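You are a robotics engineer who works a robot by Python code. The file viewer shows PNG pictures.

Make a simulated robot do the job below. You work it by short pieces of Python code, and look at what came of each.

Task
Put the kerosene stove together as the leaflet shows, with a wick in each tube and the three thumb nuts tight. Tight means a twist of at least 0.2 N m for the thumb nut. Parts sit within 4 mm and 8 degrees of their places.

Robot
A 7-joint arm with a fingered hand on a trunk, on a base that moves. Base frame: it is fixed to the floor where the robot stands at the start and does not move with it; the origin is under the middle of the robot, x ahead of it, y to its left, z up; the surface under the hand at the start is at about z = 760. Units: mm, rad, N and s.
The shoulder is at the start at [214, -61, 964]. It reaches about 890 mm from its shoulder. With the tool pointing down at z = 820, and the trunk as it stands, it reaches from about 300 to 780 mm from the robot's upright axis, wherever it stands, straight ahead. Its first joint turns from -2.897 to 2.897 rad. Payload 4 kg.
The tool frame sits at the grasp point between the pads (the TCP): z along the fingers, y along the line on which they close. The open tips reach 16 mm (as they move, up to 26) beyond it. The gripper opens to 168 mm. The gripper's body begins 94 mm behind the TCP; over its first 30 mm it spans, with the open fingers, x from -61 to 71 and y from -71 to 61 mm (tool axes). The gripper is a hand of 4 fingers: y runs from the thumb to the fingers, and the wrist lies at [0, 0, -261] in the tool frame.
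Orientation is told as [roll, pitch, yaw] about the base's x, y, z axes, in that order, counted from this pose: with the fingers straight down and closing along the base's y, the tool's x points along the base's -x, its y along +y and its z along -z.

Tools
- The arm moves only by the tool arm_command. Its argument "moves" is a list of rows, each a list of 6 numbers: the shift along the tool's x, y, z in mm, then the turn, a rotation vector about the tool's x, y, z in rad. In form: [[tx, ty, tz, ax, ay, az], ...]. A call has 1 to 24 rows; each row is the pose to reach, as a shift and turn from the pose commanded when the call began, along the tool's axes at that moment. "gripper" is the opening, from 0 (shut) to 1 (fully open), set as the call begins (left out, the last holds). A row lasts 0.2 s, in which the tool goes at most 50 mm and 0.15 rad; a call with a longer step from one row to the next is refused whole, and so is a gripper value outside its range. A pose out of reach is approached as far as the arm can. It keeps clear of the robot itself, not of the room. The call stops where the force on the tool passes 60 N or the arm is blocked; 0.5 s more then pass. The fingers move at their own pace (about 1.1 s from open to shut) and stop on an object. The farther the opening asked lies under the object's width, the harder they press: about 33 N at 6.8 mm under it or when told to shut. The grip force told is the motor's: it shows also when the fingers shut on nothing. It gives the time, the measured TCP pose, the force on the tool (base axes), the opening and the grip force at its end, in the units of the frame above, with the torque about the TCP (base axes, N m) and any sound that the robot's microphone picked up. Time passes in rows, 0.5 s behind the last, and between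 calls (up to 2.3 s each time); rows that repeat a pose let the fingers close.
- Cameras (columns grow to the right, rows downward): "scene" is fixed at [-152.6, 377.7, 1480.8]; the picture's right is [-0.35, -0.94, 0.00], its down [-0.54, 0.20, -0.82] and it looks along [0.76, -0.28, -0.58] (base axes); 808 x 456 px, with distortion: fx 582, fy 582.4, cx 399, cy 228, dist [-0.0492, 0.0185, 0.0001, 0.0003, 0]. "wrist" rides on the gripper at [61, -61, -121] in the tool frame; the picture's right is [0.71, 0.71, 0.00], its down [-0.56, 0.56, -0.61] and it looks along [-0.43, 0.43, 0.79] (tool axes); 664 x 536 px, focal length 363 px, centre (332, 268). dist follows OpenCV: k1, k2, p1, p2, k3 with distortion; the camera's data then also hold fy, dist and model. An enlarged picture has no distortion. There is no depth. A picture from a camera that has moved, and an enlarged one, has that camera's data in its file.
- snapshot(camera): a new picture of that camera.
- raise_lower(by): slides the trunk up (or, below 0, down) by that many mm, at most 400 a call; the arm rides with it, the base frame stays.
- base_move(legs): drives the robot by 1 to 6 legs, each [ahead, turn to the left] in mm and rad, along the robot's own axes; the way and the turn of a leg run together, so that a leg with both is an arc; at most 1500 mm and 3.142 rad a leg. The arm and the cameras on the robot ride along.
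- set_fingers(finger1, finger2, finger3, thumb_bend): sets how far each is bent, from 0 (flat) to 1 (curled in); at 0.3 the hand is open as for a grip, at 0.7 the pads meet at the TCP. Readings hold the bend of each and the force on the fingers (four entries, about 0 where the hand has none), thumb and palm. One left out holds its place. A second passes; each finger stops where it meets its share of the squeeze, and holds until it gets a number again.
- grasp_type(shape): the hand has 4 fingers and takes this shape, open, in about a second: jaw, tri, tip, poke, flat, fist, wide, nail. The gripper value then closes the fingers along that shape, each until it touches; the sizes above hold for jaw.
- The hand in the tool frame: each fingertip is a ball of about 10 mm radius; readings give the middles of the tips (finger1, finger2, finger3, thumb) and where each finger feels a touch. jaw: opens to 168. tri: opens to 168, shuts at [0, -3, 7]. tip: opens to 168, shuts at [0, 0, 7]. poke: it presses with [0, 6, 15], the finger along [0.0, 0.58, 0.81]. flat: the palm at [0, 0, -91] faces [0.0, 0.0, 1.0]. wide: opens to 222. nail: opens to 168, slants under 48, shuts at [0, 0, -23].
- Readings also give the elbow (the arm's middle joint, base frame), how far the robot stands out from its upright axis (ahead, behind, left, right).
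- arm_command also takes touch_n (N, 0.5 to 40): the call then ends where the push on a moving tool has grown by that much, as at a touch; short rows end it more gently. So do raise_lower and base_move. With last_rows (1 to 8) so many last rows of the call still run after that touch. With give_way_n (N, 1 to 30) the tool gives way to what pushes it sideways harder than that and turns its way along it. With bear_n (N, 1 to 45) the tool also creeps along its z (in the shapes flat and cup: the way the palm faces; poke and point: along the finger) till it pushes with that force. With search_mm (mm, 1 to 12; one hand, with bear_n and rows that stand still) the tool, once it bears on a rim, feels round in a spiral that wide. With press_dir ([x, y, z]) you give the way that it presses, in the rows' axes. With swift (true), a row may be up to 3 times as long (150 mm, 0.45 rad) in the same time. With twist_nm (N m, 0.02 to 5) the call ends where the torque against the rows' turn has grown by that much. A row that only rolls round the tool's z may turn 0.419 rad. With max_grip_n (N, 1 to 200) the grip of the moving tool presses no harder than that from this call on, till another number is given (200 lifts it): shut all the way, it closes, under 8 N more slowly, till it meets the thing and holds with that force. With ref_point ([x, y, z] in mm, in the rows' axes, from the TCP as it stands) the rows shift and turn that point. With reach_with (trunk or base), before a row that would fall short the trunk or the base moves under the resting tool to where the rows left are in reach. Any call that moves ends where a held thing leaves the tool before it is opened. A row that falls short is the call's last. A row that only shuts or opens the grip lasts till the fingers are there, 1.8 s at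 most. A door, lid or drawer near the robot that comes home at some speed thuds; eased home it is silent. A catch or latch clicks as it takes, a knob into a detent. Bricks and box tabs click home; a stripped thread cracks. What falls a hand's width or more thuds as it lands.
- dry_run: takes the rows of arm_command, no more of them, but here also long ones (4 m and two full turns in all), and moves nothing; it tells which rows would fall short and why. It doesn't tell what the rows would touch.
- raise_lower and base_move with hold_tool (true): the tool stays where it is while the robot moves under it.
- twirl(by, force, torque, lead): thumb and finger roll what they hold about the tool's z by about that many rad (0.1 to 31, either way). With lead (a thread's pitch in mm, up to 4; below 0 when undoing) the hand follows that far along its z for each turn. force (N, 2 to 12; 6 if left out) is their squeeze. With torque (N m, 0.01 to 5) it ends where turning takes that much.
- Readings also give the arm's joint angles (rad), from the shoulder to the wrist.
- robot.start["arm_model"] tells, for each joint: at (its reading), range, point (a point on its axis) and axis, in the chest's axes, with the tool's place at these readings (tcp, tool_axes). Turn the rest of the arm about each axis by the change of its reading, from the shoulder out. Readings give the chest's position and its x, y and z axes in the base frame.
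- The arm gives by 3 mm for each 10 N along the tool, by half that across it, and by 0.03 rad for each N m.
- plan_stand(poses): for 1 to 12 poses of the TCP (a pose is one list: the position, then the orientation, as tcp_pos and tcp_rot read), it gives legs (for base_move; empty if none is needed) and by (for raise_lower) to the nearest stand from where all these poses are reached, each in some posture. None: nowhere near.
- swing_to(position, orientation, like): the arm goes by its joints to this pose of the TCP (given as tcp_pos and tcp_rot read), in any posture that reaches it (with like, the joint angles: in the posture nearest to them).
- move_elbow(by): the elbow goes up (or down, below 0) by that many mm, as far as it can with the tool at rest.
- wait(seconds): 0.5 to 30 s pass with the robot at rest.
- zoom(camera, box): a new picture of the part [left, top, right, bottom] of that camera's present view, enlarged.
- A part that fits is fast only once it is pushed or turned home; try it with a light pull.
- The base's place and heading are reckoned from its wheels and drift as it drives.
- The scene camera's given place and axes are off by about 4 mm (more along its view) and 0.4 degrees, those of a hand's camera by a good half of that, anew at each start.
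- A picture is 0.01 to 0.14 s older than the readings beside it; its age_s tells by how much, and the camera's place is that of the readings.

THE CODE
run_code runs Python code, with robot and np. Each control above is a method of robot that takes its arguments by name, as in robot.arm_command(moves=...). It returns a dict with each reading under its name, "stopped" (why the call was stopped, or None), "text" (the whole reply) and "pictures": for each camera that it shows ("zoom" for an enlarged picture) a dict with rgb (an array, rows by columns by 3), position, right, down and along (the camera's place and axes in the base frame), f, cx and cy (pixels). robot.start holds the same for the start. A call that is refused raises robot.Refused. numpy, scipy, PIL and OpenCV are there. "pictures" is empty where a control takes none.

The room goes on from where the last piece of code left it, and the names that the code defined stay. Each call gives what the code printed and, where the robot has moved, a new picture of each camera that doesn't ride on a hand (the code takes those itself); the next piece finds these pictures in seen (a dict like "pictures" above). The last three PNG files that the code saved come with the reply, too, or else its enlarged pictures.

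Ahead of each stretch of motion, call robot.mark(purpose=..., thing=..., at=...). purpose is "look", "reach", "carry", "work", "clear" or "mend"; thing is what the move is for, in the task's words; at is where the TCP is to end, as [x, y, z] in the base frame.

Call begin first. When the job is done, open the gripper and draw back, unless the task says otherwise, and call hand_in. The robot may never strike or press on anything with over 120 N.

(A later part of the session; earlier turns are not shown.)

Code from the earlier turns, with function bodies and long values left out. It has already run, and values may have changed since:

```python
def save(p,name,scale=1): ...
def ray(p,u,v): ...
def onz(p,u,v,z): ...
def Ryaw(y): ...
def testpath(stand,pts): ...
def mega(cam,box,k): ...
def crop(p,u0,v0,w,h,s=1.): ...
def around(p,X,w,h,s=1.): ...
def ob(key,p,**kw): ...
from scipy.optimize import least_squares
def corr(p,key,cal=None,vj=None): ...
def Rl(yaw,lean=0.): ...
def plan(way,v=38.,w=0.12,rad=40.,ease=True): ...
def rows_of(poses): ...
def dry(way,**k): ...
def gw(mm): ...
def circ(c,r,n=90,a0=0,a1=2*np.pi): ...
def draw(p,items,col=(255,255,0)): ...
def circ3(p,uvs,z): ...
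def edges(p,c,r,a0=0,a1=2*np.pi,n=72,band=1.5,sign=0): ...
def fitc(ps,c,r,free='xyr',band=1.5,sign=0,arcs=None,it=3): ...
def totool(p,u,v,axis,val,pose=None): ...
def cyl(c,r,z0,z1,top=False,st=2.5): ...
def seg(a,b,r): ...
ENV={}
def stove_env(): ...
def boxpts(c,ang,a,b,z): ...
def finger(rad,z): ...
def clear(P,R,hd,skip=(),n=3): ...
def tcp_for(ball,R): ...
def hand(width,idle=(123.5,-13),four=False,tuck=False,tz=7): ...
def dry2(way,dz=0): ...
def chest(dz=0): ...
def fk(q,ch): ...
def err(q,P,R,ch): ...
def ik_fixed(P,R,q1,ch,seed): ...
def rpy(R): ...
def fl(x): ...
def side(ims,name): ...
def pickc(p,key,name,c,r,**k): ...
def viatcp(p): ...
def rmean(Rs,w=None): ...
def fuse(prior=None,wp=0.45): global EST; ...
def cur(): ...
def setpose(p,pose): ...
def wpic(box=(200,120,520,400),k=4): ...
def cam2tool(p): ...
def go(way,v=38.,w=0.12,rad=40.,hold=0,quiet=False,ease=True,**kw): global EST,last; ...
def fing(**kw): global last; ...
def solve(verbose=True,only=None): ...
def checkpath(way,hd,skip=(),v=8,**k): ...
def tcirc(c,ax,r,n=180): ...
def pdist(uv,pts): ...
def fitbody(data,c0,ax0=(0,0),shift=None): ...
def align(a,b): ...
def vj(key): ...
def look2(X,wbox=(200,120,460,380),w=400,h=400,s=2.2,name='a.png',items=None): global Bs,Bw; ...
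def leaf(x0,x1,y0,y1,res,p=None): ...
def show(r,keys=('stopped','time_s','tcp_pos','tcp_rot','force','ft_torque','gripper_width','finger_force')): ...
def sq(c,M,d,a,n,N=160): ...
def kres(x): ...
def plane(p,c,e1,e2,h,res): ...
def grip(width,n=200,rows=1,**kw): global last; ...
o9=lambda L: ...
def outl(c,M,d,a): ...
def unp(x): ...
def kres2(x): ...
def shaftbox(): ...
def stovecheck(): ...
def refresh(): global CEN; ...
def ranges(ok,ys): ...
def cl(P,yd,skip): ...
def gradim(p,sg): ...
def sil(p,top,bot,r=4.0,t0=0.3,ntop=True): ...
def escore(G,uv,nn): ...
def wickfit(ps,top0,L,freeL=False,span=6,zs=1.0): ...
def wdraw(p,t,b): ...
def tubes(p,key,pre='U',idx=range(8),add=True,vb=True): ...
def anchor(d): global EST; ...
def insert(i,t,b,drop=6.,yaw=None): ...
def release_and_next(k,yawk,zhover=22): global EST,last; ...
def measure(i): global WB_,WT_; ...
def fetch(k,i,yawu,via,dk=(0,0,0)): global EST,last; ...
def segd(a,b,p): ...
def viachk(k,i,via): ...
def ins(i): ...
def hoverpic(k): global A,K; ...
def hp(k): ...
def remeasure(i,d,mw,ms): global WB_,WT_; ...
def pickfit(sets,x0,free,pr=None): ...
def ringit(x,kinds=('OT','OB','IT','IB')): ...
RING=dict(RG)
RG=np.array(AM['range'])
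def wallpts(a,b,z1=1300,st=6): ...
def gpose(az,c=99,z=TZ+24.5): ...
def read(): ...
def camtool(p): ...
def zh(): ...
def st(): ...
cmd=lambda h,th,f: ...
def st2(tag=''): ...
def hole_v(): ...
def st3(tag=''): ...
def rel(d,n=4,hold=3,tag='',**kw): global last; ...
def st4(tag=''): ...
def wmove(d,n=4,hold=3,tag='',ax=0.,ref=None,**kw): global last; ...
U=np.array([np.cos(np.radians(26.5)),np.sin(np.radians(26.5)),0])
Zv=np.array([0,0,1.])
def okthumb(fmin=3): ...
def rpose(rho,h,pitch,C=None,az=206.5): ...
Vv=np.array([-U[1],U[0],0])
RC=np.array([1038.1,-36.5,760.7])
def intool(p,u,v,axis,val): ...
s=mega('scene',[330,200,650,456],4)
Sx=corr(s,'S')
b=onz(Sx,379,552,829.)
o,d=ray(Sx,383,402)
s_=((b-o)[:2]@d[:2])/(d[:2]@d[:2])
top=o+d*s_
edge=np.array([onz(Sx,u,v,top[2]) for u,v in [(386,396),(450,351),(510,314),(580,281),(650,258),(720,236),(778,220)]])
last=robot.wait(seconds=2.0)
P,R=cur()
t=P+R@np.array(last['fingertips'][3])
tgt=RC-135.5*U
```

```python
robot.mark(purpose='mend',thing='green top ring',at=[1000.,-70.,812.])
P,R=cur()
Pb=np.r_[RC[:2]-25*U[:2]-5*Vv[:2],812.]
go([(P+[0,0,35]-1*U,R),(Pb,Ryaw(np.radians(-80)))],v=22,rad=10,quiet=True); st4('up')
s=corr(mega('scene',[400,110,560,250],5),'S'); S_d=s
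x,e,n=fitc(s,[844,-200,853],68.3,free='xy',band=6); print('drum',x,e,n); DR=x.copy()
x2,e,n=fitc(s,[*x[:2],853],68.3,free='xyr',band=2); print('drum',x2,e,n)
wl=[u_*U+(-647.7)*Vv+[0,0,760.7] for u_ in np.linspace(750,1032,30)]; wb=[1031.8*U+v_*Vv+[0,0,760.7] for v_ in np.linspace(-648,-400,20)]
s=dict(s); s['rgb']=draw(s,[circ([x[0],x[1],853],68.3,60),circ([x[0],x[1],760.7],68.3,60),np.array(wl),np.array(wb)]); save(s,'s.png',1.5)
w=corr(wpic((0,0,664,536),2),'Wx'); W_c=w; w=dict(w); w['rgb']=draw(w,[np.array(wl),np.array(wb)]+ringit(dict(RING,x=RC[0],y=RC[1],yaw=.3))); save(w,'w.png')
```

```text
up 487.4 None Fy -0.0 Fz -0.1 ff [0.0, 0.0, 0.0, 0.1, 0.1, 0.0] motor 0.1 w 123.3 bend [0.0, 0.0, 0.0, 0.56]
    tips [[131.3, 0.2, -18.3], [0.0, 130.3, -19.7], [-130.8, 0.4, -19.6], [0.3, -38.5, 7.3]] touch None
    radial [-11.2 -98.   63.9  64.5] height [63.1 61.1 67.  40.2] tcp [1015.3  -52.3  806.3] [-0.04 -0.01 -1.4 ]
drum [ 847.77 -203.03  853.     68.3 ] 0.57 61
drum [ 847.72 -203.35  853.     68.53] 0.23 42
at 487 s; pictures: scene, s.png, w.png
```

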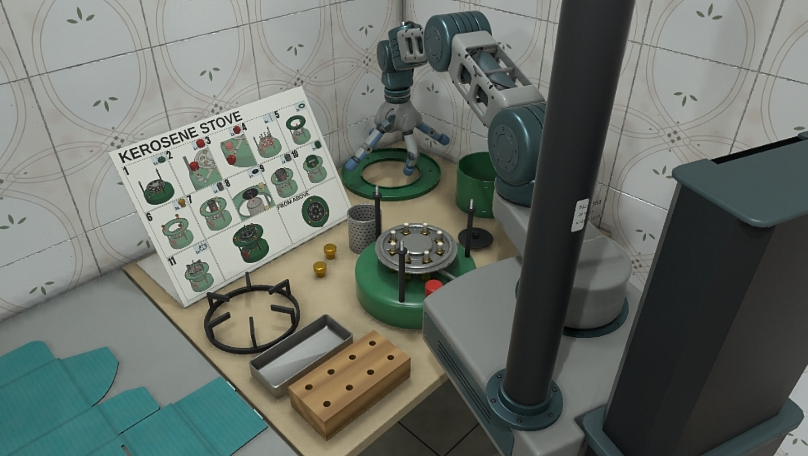

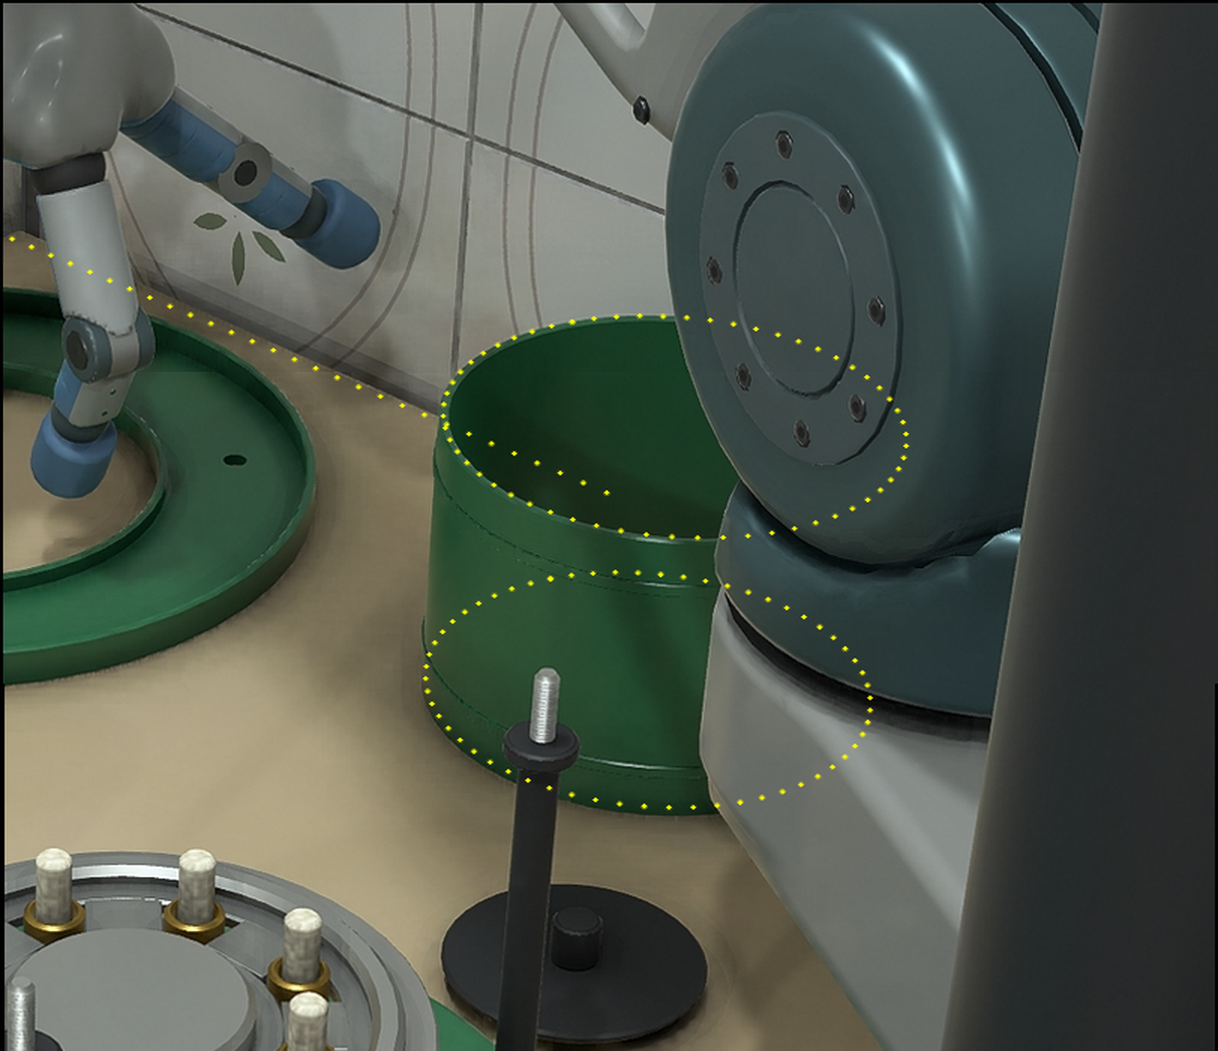

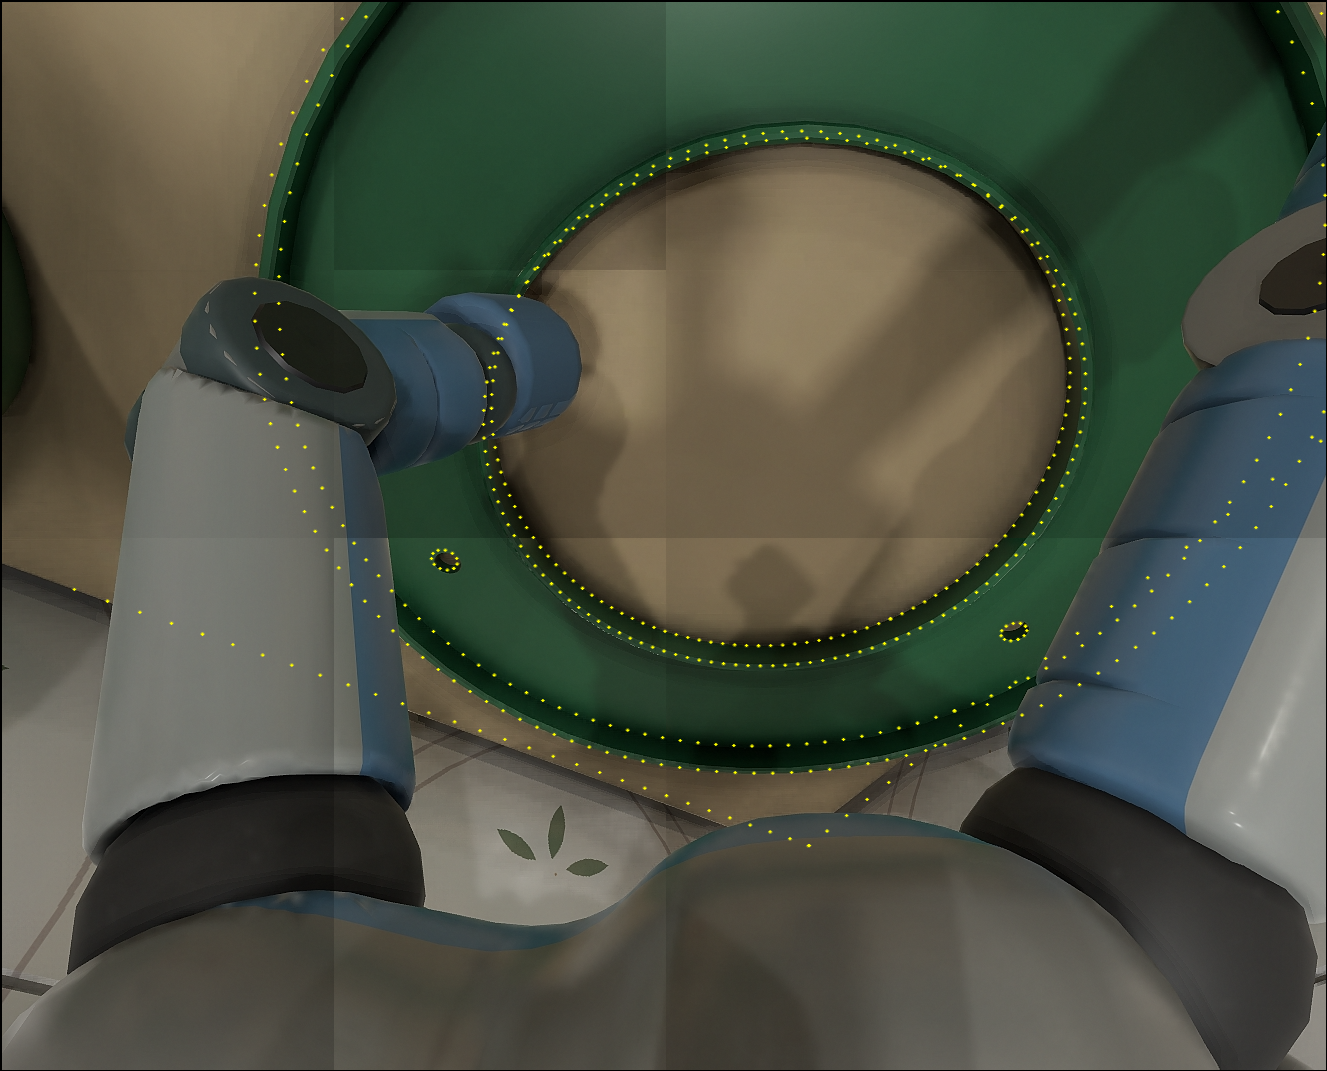

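```python
RC2=876*U-526*Vv+[0,0,760.7]; dd=RC2-RC; L_=np.linalg.norm(dd); dd/=L_; az=np.degrees(np.arctan2(dd[1],dd[0]))%360; print(RC2,L_,az)
Rb=gpose(az-90)[1]
A=RC+40*dd; A[2]=780.5; B=RC2+50.5*dd; B[2]=780.5
robot.mark(purpose='mend',thing='green top ring',at=[float(x) for x in B])
last=robot.grasp_type(shape='jaw')
P,R=cur()
dry([(A+[0,0,26],Rb),(A,Rb),(B,Rb)])
go([(A+[0,0,26],Rb)],v=10,w=0.09,quiet=True,gripper=gw(20),max_grip_n=30,hold=1); st4('bunch')
if max(np.abs(np.array(last['fingertips'])[:,:2]).max(1))<26:
    go([(A,Rb)],v=8,quiet=True,touch_n=4,hold=1); st4('in')
    if not last['stopped']:
        go([(B,Rb)],v=5,quiet=True,touch_n=5,hold=1); st4('pulled'); print(last['force'])
w=corr(wpic((0,0,664,536),2),'Wx'); W_c=w; w=dict(w); w['rgb']=draw(w,[np.array(wl)]+ringit(dict(RING,x=RC2[0],y=RC2[1],yaw=.3))); save(w,'w.png')
```

```text
[1018.66  -79.87  760.7 ] 47.52305622220417 245.8572817409181
every row is in reach
bunch 490.6 None Fy 0.2 Fz -0.4 ff [0.0, 0.1, 0.1, 0.0, 0.1, 0.1] motor 13.6 w 26.3 bend [0.67, 0.66, 0.66, 0.65]
    tips [[18.8, -0.7, 4.1], [0.4, 18.4, 4.2], [-19.2, 0.1, 3.7], [-0.4, -15.1, 3.7]] touch None
    radial [15.9 17.8 44.6 39.9] height [41.9 41.9 42.4 42.3] tcp [1022.7  -72.8  806.3] [ 0.   -0.   -1.99]
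in 492.5 None Fy -0.8 Fz -0.9 ff [0.1, 0.1, 0.1, 0.0, 0.0, 0.0] motor 0.0 w 18.9 bend [0.65, 0.65, 0.65, 0.65]
    tips [[19.4, 0.5, 7.1], [1.0, 19.2, 7.2], [-19.1, 0.6, 7.5], [0.6, -20.4, 8.1]] touch None
    radial [14.9 17.3 44.6 42.7] height [13.7 13.5 13.  12.5] tcp [1022.3  -72.8  780.9] [ 0.    0.01 -1.99]
pulled 494.6 stopped in row 8: the force on the tool changed by Fy 0.4 Fz 5.7 ff [0.1, 0.1, 6.6, 0.1, 0.0, 0.1] motor 0.0 w 19.4 bend [0.65, 0.65, 0.67, 0.65]
    tips [[19.4, 0.5, 7.1], [0.3, 19.8, 7.1], [-17.6, -0.4, 4.7], [0.6, -20.4, 8.1]] touch [None, None, [-19.0, 0.6, 13.7], None]
    radial [34.4 36.9 63.6 62.2] height [16.5 16.6 19.  15.5] tcp [1012.7  -97.   783.9] [ 0.   -0.   -1.99]
[-0.3, 1.4, 5.7]
at 495 s; pictures: scene, w.png
```

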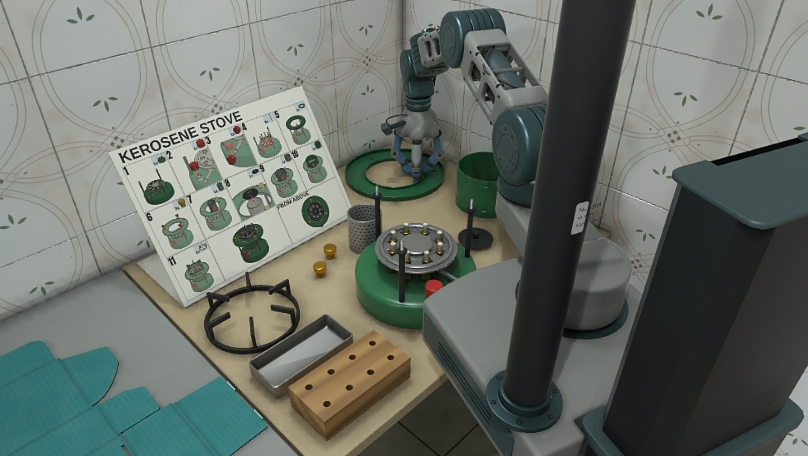

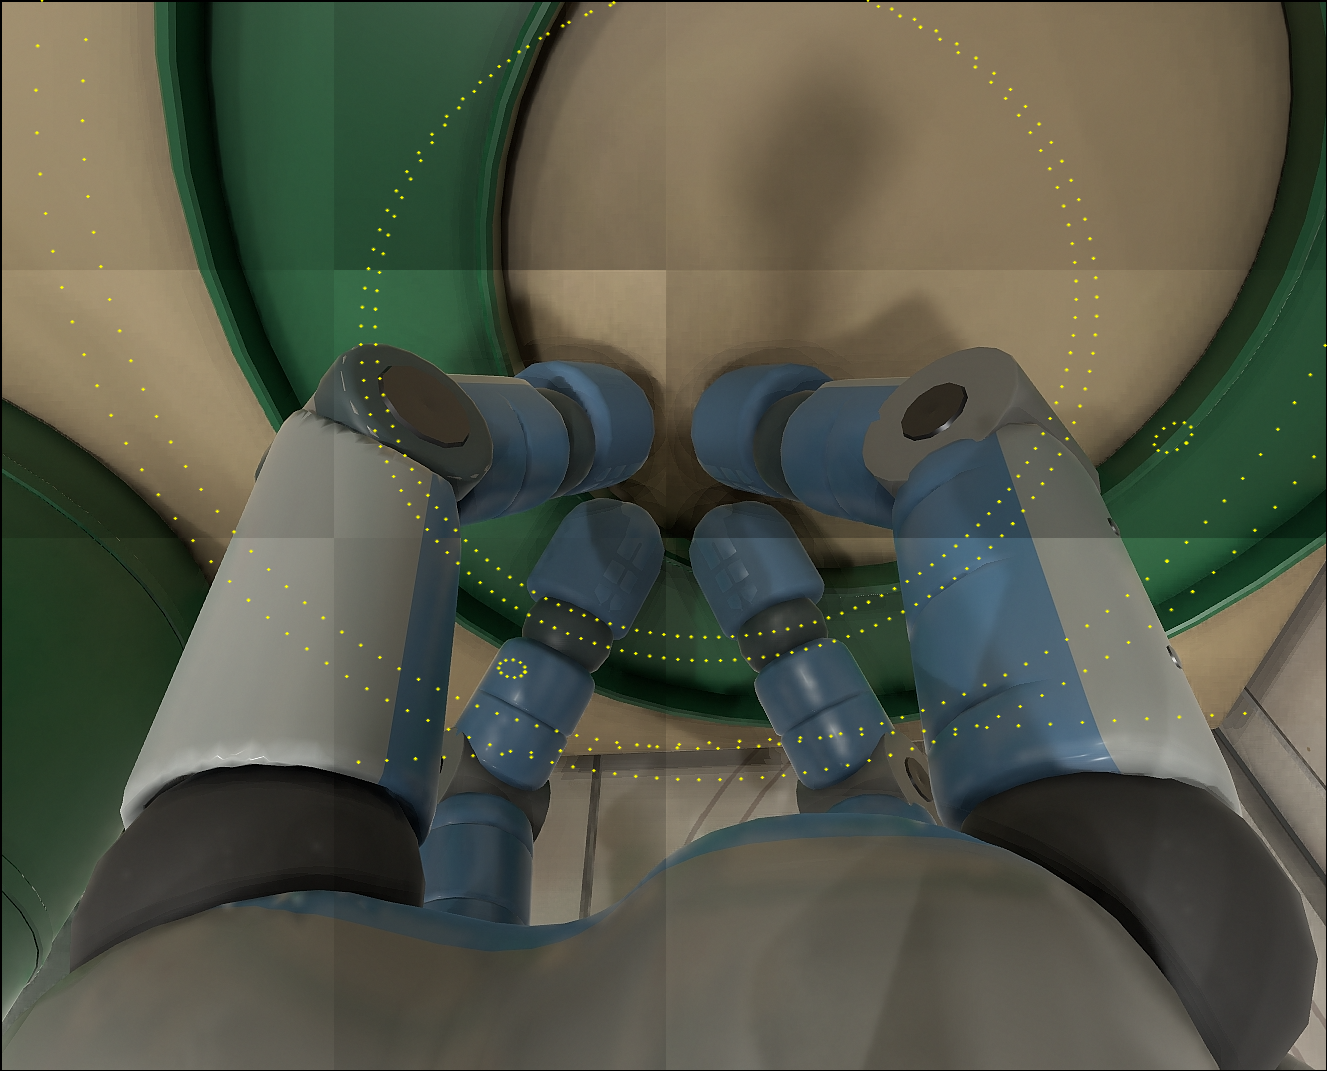

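```python
best=None
for k in (0,3,6,9,12):
    c=RC+k*dd
    try:
        x,e,n=fitc(W_c,[c[0],c[1],760.7],73.1,free='xy',band=2.0,arcs=[(np.radians(0),np.radians(190))]); print(k,x,e,n)
    except Exception as ex_: print(k,ex_)
c=RC+4*dd
w=dict(W_c); w['rgb']=draw(w,ringit(dict(RING,x=c[0],y=c[1],yaw=.3))); save(w,'w.png')
```

```text
0 [1036.98  -33.46  760.7    73.1 ] 0.47 15
3 [1034.95  -29.45  760.7    73.1 ] 0.45 13
6 [1035.74  -46.42  760.7    73.1 ] 0.11 32
9 [1035.6   -46.25  760.7    73.1 ] 0.12 32
12 [1035.6   -46.24  760.7    73.1 ] 0.12 32
at 495 s; pictures: w.png
```

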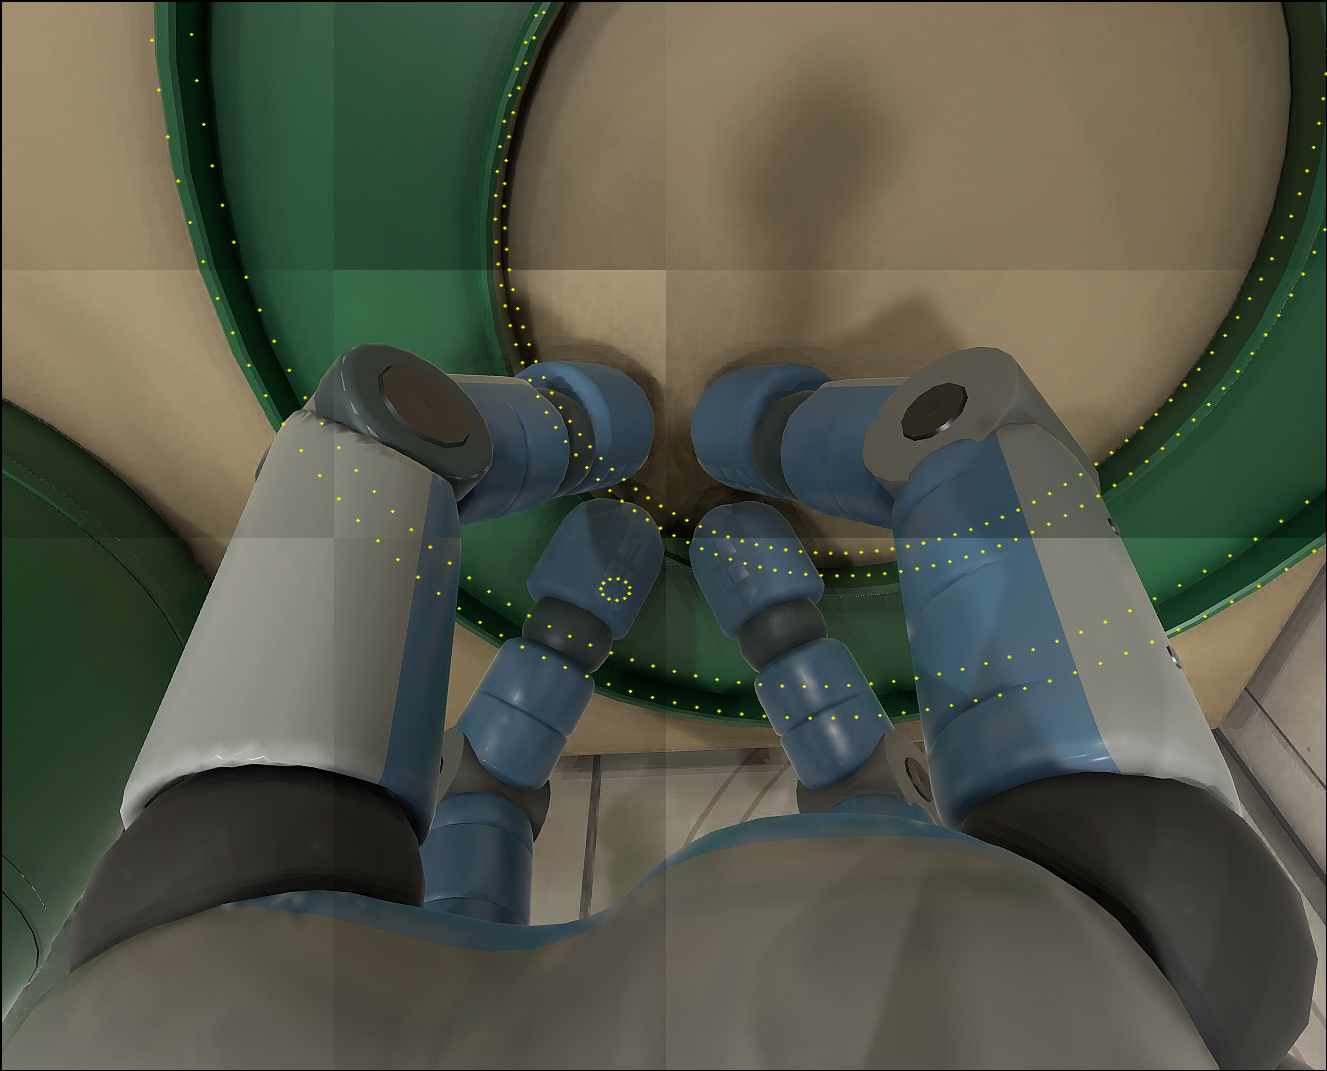

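```python
C1=np.array([1036.,-43.5,760.7]); P,R=cur()
go([(P+[0,0,14],Rb),(np.r_[C1[:2],803.],Rb)],v=16,rad=8,quiet=True,gripper=gw(94),max_grip_n=30,hold=2); st4('over')
W_c=corr(wpic((0,0,664,536),2),'Wx')
x,e,n=fitc(W_c,[C1[0],C1[1],760.7],73.1,free='xy',band=3.0,arcs=[(np.radians(-100),np.radians(120))]); print(x,e,n)
w=dict(W_c); w['rgb']=draw(w,ringit(dict(RING,x=x[0],y=x[1],yaw=.3))); save(w,'w.png')
```

```text
over 496.4 None Fy 0.5 Fz 0.2 ff [0.0, 0.0, 0.0, 0.1, 0.0, 0.0] motor 0.1 w 93.8 bend [0.48, 0.48, 0.48, 0.48]
    tips [[55.9, -0.8, 6.7], [-0.1, 57.4, 6.3], [-57.0, 0.8, 6.4], [0.1, -56.1, 7.5]] touch None
    radial [-39.2 -32.3  47.6  38.9] height [33.  33.2 33.  32.1] tcp [1037.6  -43.9  799.7] [-0.  0. -2.]
[1036.35  -44.03  760.7    73.1 ] 0.64 56
at 496 s; pictures: scene, w.png
```

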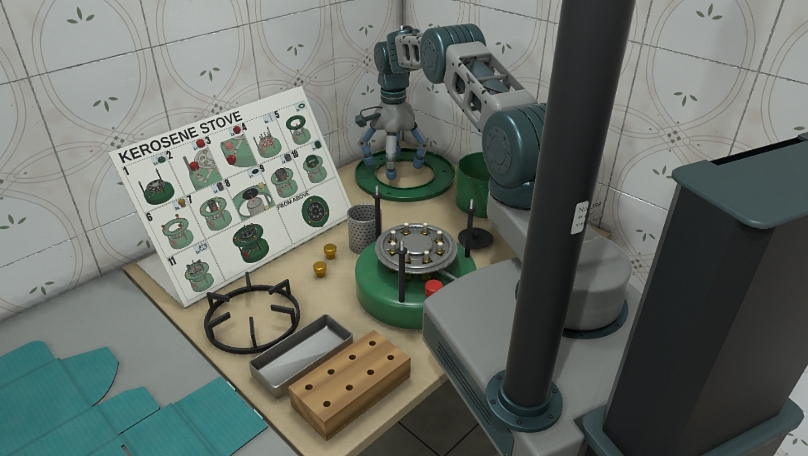

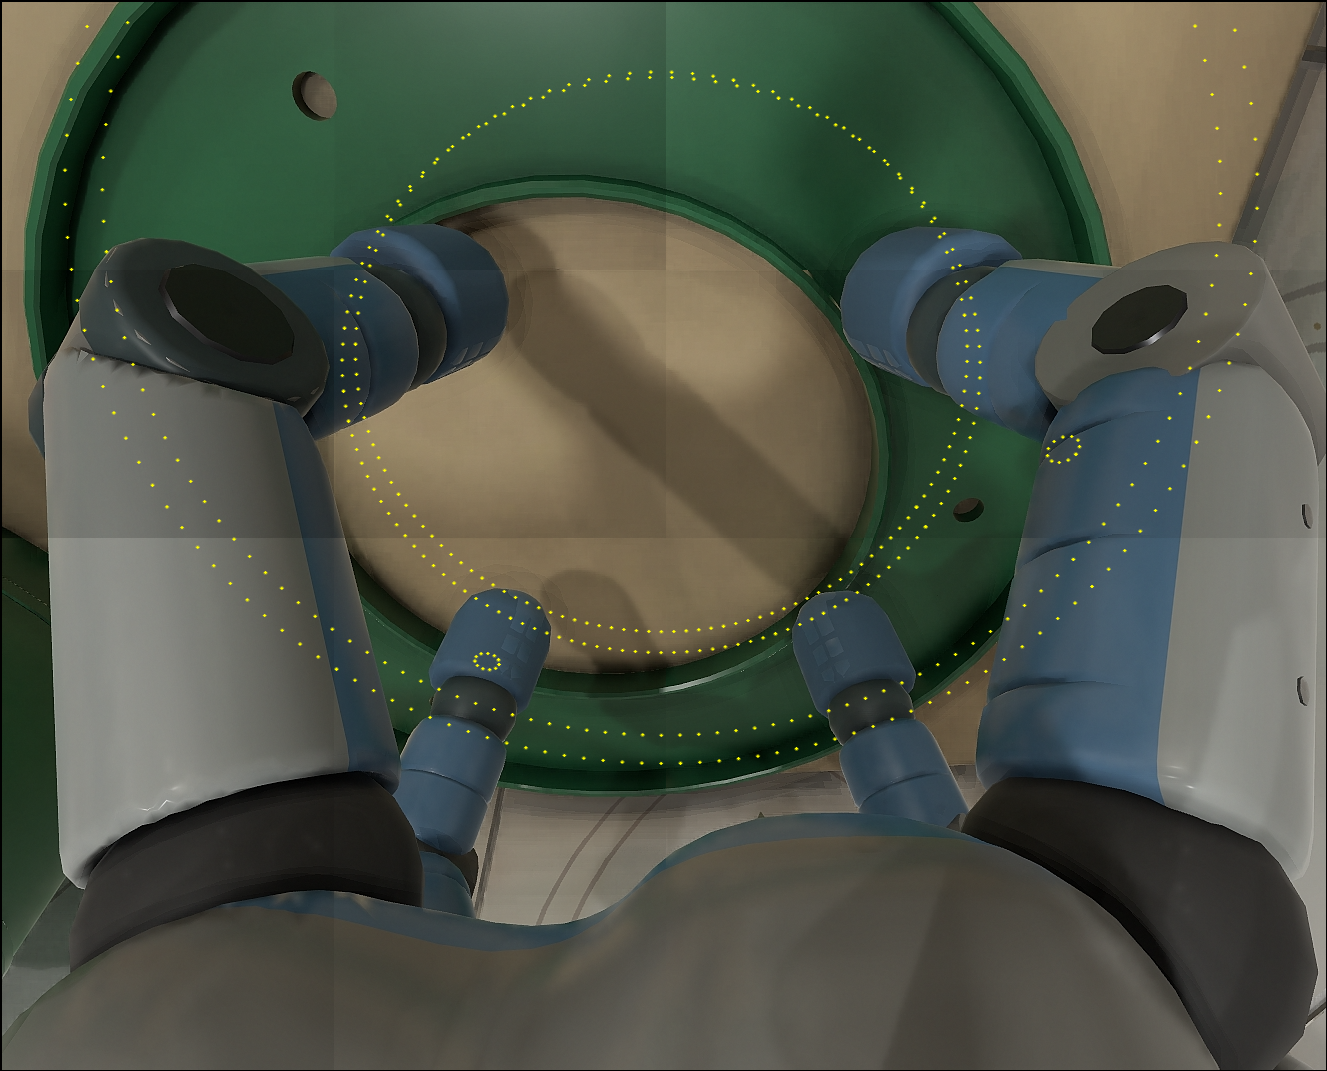

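```python
h1=onz(W_c,316,95,764.1); h0=onz(W_c,968,510,764.1); print(h0,h1,np.linalg.norm(h0-h1))
sets=[(W_c,'H1',[(315,95)]),(W_c,'H0',[(968,510)]),(W_c,'IB',[(872,450),(850,550),(780,628),(680,668),(580,672),(400,590),(345,500)]),(W_c,'OT',[(24,290),(37,150),(88,20),(1110,250),(1075,140),(1000,30),(650,797),(800,775)])]
RG2=pickfit(sets,dict(RING,x=1025.,y=-70.,yaw=.3,z=760.7),['x','y','yaw'])
c=np.array([RG2['x'],RG2['y'],760.7]); print(c@U,c@Vv)
w=dict(W_c); w['rgb']=draw(w,ringit(RG2)); save(w,'w.png')
print([ (onz(W_c,u,v,760.7)@Vv).round(1) for u,v in [(860,767),(940,766)]])
s=corr(mega('scene',[340,120,500,230],6),'S'); s=dict(s); s['rgb']=draw(s,ringit(RG2)); save(s,'s.png',1.4)
```

```text
[1120.85  -38.5   764.1 ] [952.5   -1.05 764.1 ] 172.46309417308558
{'x': (1025.993, 0.13), 'y': (-68.772, 0.105), 'yaw': (0.306, 0.001)} rms 1.76
887.5105229841772 -519.3423269147368
[np.float64(-652.6), np.float64(-654.9)]
at 496 s; pictures: w.png, s.png
```

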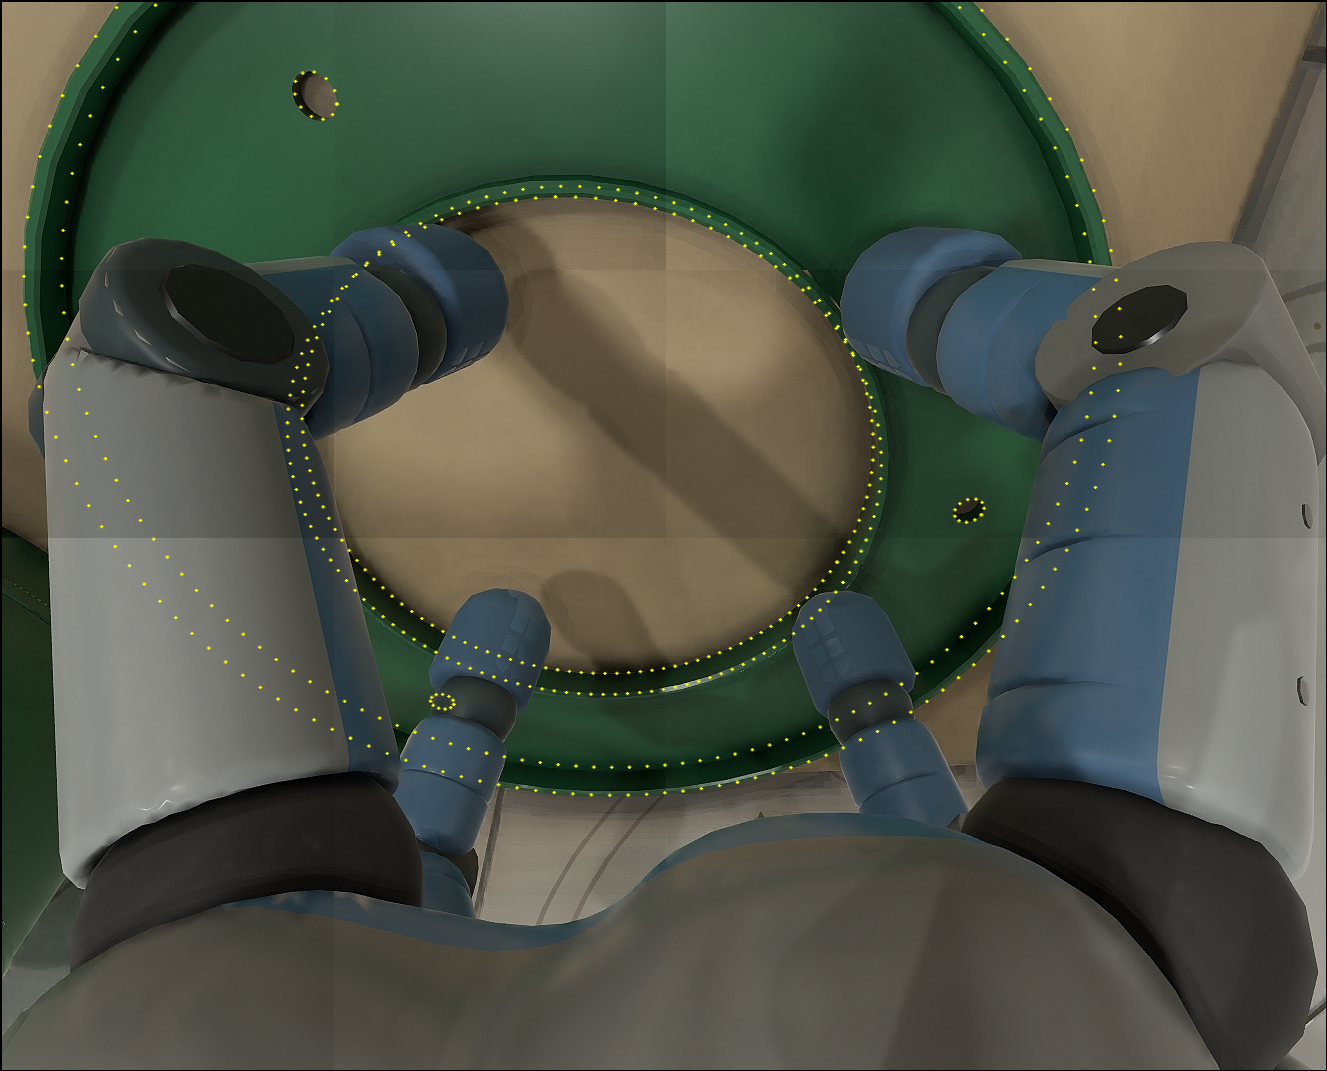

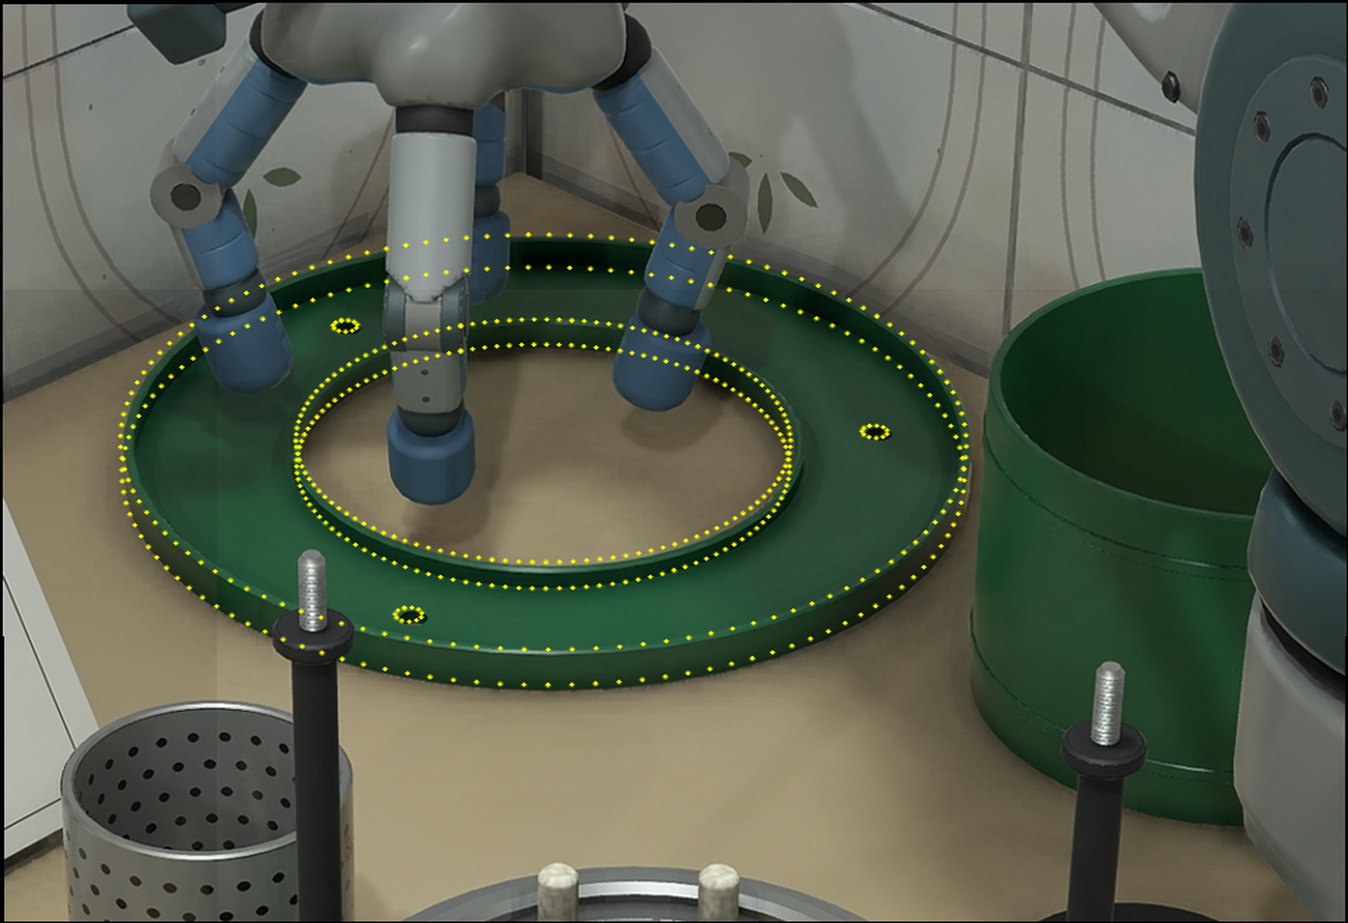

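```python
C1=np.array([RG2['x'],RG2['y'],760.7]); RC2=872*U-528*Vv+[0,0,760.7]
for rho,h,pt in [(72,8,8),(72,14,24),(72,14,28),(72,20,32),(95,20,38),(105,20,40)]:
    print(rho,pt,end=' '); dry([rpose(rho,h+15,pt,RC2,116.5)])
dd=RC2-C1; L_=np.linalg.norm(dd); dd/=L_
A=C1.copy(); A[2]=779.3; B=RC2+8*dd; B[2]=779.3
robot.mark(purpose='mend',thing='green top ring',at=[float(x) for x in B])
go([(A+[0,0,18],Rb),(A,Rb)],v=8,rad=5,quiet=True,touch_n=4,hold=1); st4('in')
if not last['stopped']:
    go([(B,Rb)],v=4,quiet=True,touch_n=5,hold=1); st4('pulled'); print(last['force'])
W_c=corr(wpic((0,0,664,536),2),'Wx'); w=dict(W_c); w['rgb']=draw(w,ringit(dict(RING,x=RC2[0],y=RC2[1],yaw=.306))); save(w,'w.png')
```

```text
72 8 every row is in reach
72 24 would fall short: row 4, 5, 6, 7, 8 (row 4: the arm can't take that pose from this posture; short by 3.0 mm and 0.052 rad; no clear posture reaches the last pose from here; it does with the base 100.0 mm ahead and 0.0 to the left; it does with the tool turned by [0.105, -0.209, -0.105] rad about the base axes; with reach_with the robot looks for a place from which the rows are in reach)
72 28 would fall short: row 4, 5, 6, 7, 8, 9 (row 4: the arm can't take that pose from this posture; short by 7.0 mm and 0.105 rad; no clear posture reaches the last pose from here; it does with the base 100.0 mm ahead and 0.0 to the left; it does with the tool turned by [0.105, -0.209, -0.122] rad about the base axes; with reach_with the robot looks for a place from which the rows are in reach)
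72 32 would fall short: row 3, 4, 5, 6, 7, 8, 9 (row 3: the arm can't take that pose from this posture; short by 4.0 mm and 0.052 rad; no clear posture reaches the last pose from here; it does with the base 100.0 mm ahead and 0.0 to the left; it does with the tool turned by [0.105, -0.192, -0.14] rad about the base axes; with reach_with the robot looks for a place from which the rows are in reach)
95 38 would fall short: row 3, 4, 5, 6, 7, 8, 9, 10 (row 3: the arm can't take that pose from this posture; short by 6.0 mm and 0.07 rad; no clear posture reaches the last pose from here; it does with the base 100.0 mm ahead and 0.0 to the left; it does with the tool turned by [0.087, -0.192, -0.157] rad about the base axes; with reach_with the robot looks for a place from which the rows are in reach)
105 40 would fall short: row 3, 4, 5, 6, 7, 8, 9, 10 (row 3: the arm can't take that pose from this posture; short by 8.0 mm and 0.087 rad; no clear posture reaches the last pose from here; it does with the base 100.0 mm ahead and 0.0 to the left; it does with the tool turned by [0.087, -0.175, -0.175] rad about the base axes; with reach_with the robot looks for a place from which the rows are in reach)
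in 498.7 None Fy 0.4 Fz 0.1 ff [0.1, 0.1, 0.1, 0.0, 0.0, 0.0] motor 0.0 w 93.8 bend [0.48, 0.48, 0.48, 0.48]
    tips [[55.9, -0.8, 6.7], [-0.1, 57.4, 6.3], [-57.0, 0.8, 6.4], [0.1, -56.1, 7.5]] touch None
    radial [-16.7 -10.5  69.4  61.5] height [12.8 12.9 12.7 12. ] tcp [1025.2  -68.8  779.5] [-0.    0.   -1.99]
pulled 501.2 stopped in row 9: the force on the tool changed by Fy 1.0 Fz 1.9 ff [0.0, 0.0, 2.4, 0.1, 0.0, 0.0] motor 0.1 w 93.6 bend [0.48, 0.48, 0.48, 0.48]
    tips [[55.9, -0.8, 6.7], [-0.1, 57.4, 6.3], [-56.4, 0.1, 7.0], [0.1, -56.1, 7.5]] touch [None, None, [-62.7, -0.7, 11.3], None]
    radial [ 5.8 12.3 92.2 84. ] height [12.8 13.6 13.3 12.4] tcp [1009.9  -88.8  780.1] [ 0.   -0.01 -1.99]
[0.5, 1.3, 1.9]
at 501 s; pictures: scene, w.png
```

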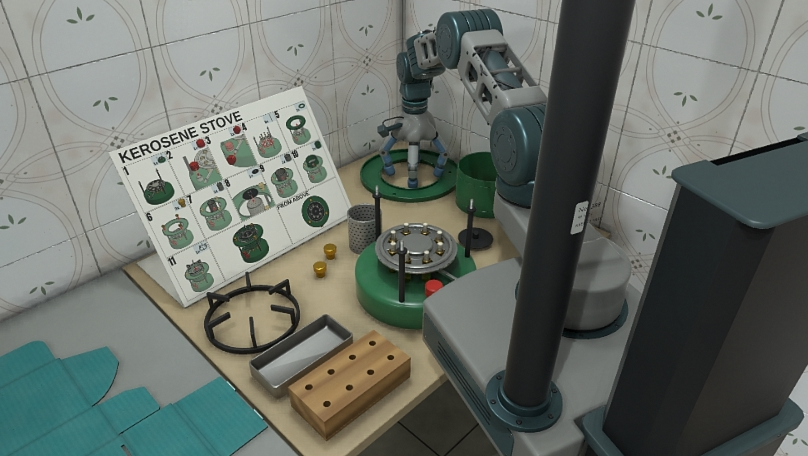

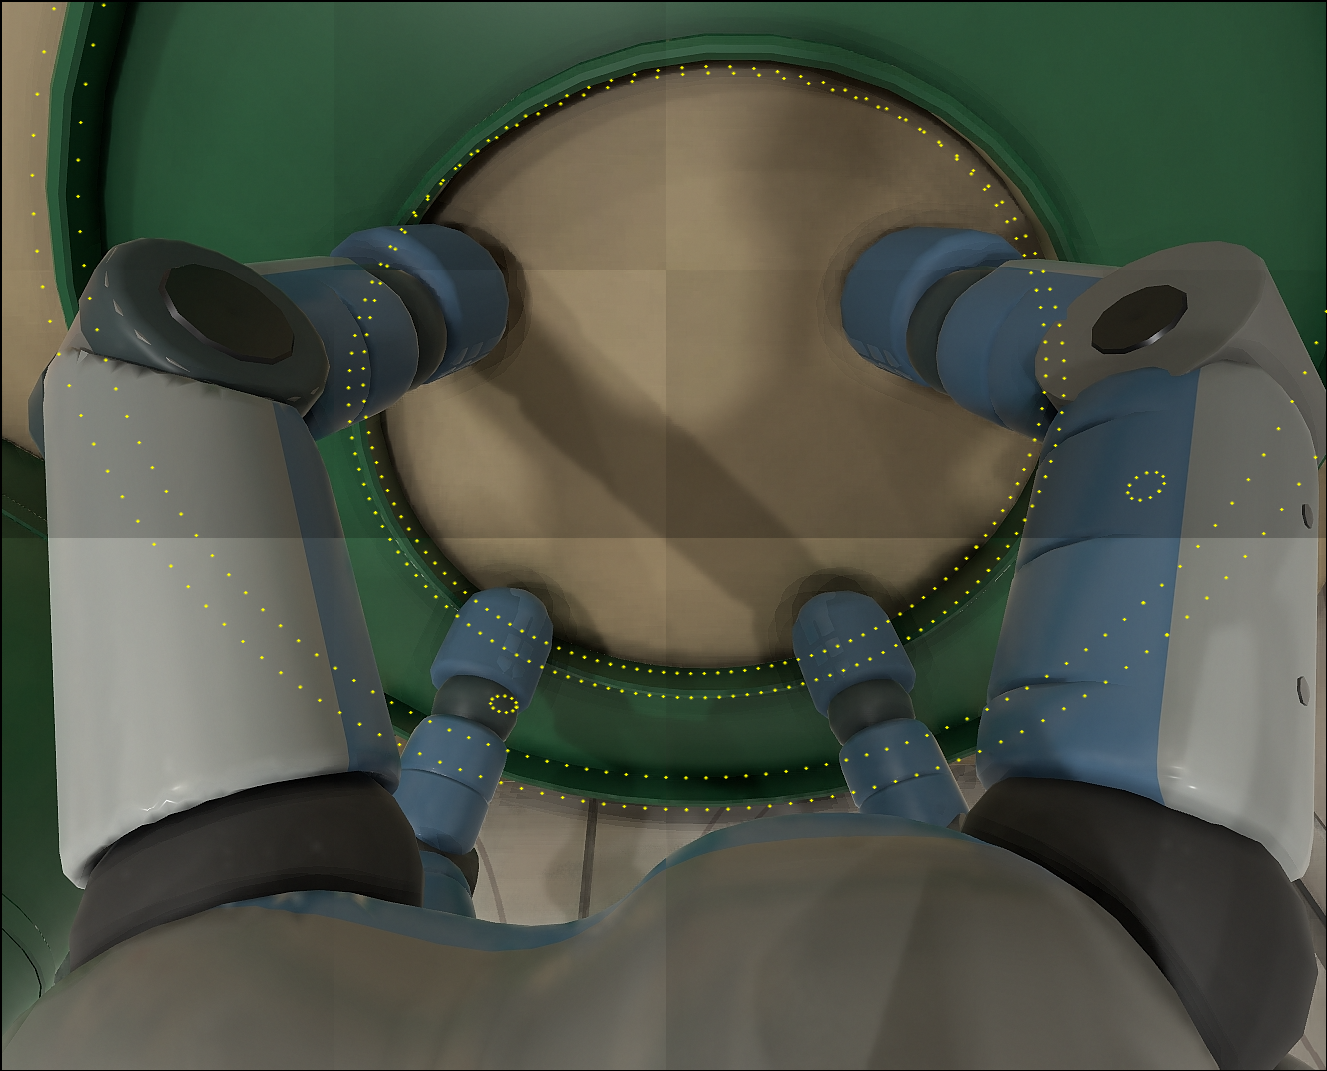

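```python
sets=[(W_c,'IB',[(740,60),(600,85),(500,140),(900,100),(1000,185),(385,450),(420,540),(600,652),(700,667),(950,600),(1010,535)]),(W_c,'OT',[(47,200),(55,60),(700,806),(560,790)])]
RG2=pickfit(sets,dict(RING,x=1018.,y=-82.,yaw=.306,z=760.7),['x','y']); RC=np.array([RG2['x'],RG2['y'],760.7]); print(RC@U,RC@Vv)
q0=np.array(last['joint angles']); print(q0)
def ikfree(P,R,ch,seeds=None,n=6):
    best=None; rs=np.random.RandomState(0)
    for k in range(n):
        s0=np.clip(q0+(0 if k==0 else rs.randn(7)*[.4,.4,.2,.3,.9,.3,1.]),RG[:,0]+.02,RG[:,1]-.02)
        s=least_squares(lambda q: np.r_[err(q,P,R,ch)[0]],s0,bounds=(RG[:,0],RG[:,1]))
        e=np.linalg.norm(s.fun)
        if best is None or e<best[0]-1e-3: best=(e,s.x)
        if e<.05: break
    return best
for az in (116.5,126,136,150,170,190,206):
    out=[]
    for pt in (8,16,20,24,30,36):
        Pq,Rq=rpose(72,25,pt,RC,az); e,q=ikfree(Pq,Rq,chest(),n=3); out.append(f'{pt}:{e:.0f}(J5 {q[4]:.2f},J4 {q[3]:.2f})')
    print(az,*out)
```

```text
{'x': (1018.315, 0.223), 'y': (-81.67, 0.182)} rms 1.32
874.8842070915944 -527.4592248574553
[ 0.2  -0.12  1.12  1.06  0.01  0.97  0.41]
116.5 8:0(J5 -0.23,J4 1.13) 16:0(J5 -0.56,J4 0.88) 20:4(J5 -0.88,J4 0.64) 24:15(J5 -0.96,J4 0.65) 30:31(J5 -1.07,J4 0.67) 36:47(J5 -1.17,J4 0.67)
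126 8:0(J5 -0.21,J4 1.01) 16:0(J5 -0.58,J4 0.81) 20:6(J5 -0.86,J4 0.66) 24:19(J5 -0.94,J4 0.68) 30:38(J5 -1.05,J4 0.71) 36:56(J5 -1.15,J4 0.72)
136 8:0(J5 -0.17,J4 1.15) 16:0(J5 -0.49,J4 0.89) 20:7(J5 -0.82,J4 0.68) 24:21(J5 -0.89,J4 0.71) 30:43(J5 -0.99,J4 0.74) 36:64(J5 -1.08,J4 0.77)
150 8:0(J5 -0.13,J4 1.26) 16:0(J5 -0.36,J4 0.91) 20:5(J5 0.82,J4 0.03) 24:22(J5 -0.76,J4 0.73) 30:45(J5 -0.83,J4 0.77) 36:49(J5 0.70,J4 0.03)
170 8:0(J5 -0.05,J4 1.27) 16:0(J5 -0.11,J4 0.99) 20:0(J5 -0.24,J4 0.75) 24:2(J5 0.30,J4 0.15) 30:21(J5 0.27,J4 0.19) 36:40(J5 0.25,J4 0.21)
190 8:0(J5 -0.01,J4 0.63) 16:0(J5 0.14,J4 0.98) 20:0(J5 0.31,J4 0.68) 24:13(J5 0.44,J4 0.65) 30:22(J5 -0.33,J4 0.16) 36:41(J5 -0.31,J4 0.18)
206 8:0(J5 0.46,J4 0.22) 16:0(J5 0.34,J4 0.94) 20:5(J5 0.70,J4 0.69) 24:21(J5 0.74,J4 0.72) 30:45(J5 0.81,J4 0.77) 36:69(J5 0.87,J4 0.81)
at 501 s; pictures: none, as the robot has not moved
```

```python
AZ=116.5; U2=-Vv.copy(); yJ=U2.copy()
P,R=cur()
Ph,Rh_=rpose(80,56,8,RC,AZ); RJ=Rh_
robot.mark(purpose='reach',thing='green top ring',at=[float(x) for x in rpose(78,7,8,RC,AZ)[0]])
go([(P-4*dd+[0,0,8],R),(P-6*dd+[0,0,34],R),(Ph,Rh_)],v=20,rad=8,quiet=True,max_grip_n=60); st4('hover')
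last=robot.set_fingers(finger1=0.02,finger3=0.02,finger2=0.0,thumb_bend=0.465); st4('set')
for i in range(6):
    if last['fingertips'][1][1]>127: break
    last=robot.wait(seconds=1.0)
st4('w')
W_c=corr(wpic((0,0,664,536),2),'Wx'); w=dict(W_c); w['rgb']=draw(w,ringit(RG2)); save(w,'w.png')
```

```text
hover 503.4 None Fy 0.4 Fz -0.1 ff [0.0, 0.0, 0.0, 0.1, 0.0, 0.1] motor 0.0 w 93.8 bend [0.48, 0.48, 0.47, 0.48]
    tips [[55.9, -0.8, 6.7], [-0.1, 57.4, 6.3], [-56.9, -0.3, 7.3], [0.1, -56.1, 7.5]] touch None
    radial [ 81.2  23.5  80.9 136.1] height [49.2 41.8 48.7 55.9] tcp [983.  -10.4 816. ] [-0.14 -0.   -2.68]
set 504.7 None Fy 0.0 Fz 0.0 ff [0.0, 0.0, 0.1, 0.0, 0.0, 0.0] motor 0.1 w 107.7 bend [0.2, 0.21, 0.2, 0.46]
    tips [[106.0, 0.3, -4.4], [0.0, 104.7, -3.5], [-107.6, 0.2, -3.6], [0.0, -60.5, 6.8]] touch None
    radial [ 78.5 -24.7  78.9 140.4] height [60.  45.1 59.5 57.2] tcp [983.  -10.4 816. ] [-0.14 -0.   -2.68]
w 510.7 None Fy -0.0 Fz -0.0 ff [0.0, 0.0, 0.0, 0.0, 0.0, 0.0] motor 0.1 w 126.2 bend [0.01, 0.03, 0.05, 0.46]
    tips [[126.2, -0.2, -15.7], [0.4, 124.4, -15.8], [-125.7, 0.3, -13.9], [0.0, -60.5, 6.8]] touch None
    radial [ 77.5 -45.9  77.5 140.4] height [71.2 54.6 69.7 57.2] tcp [983.  -10.4 816. ] [-0.14 -0.   -2.68]
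at 511 s; pictures: scene, w.png
```

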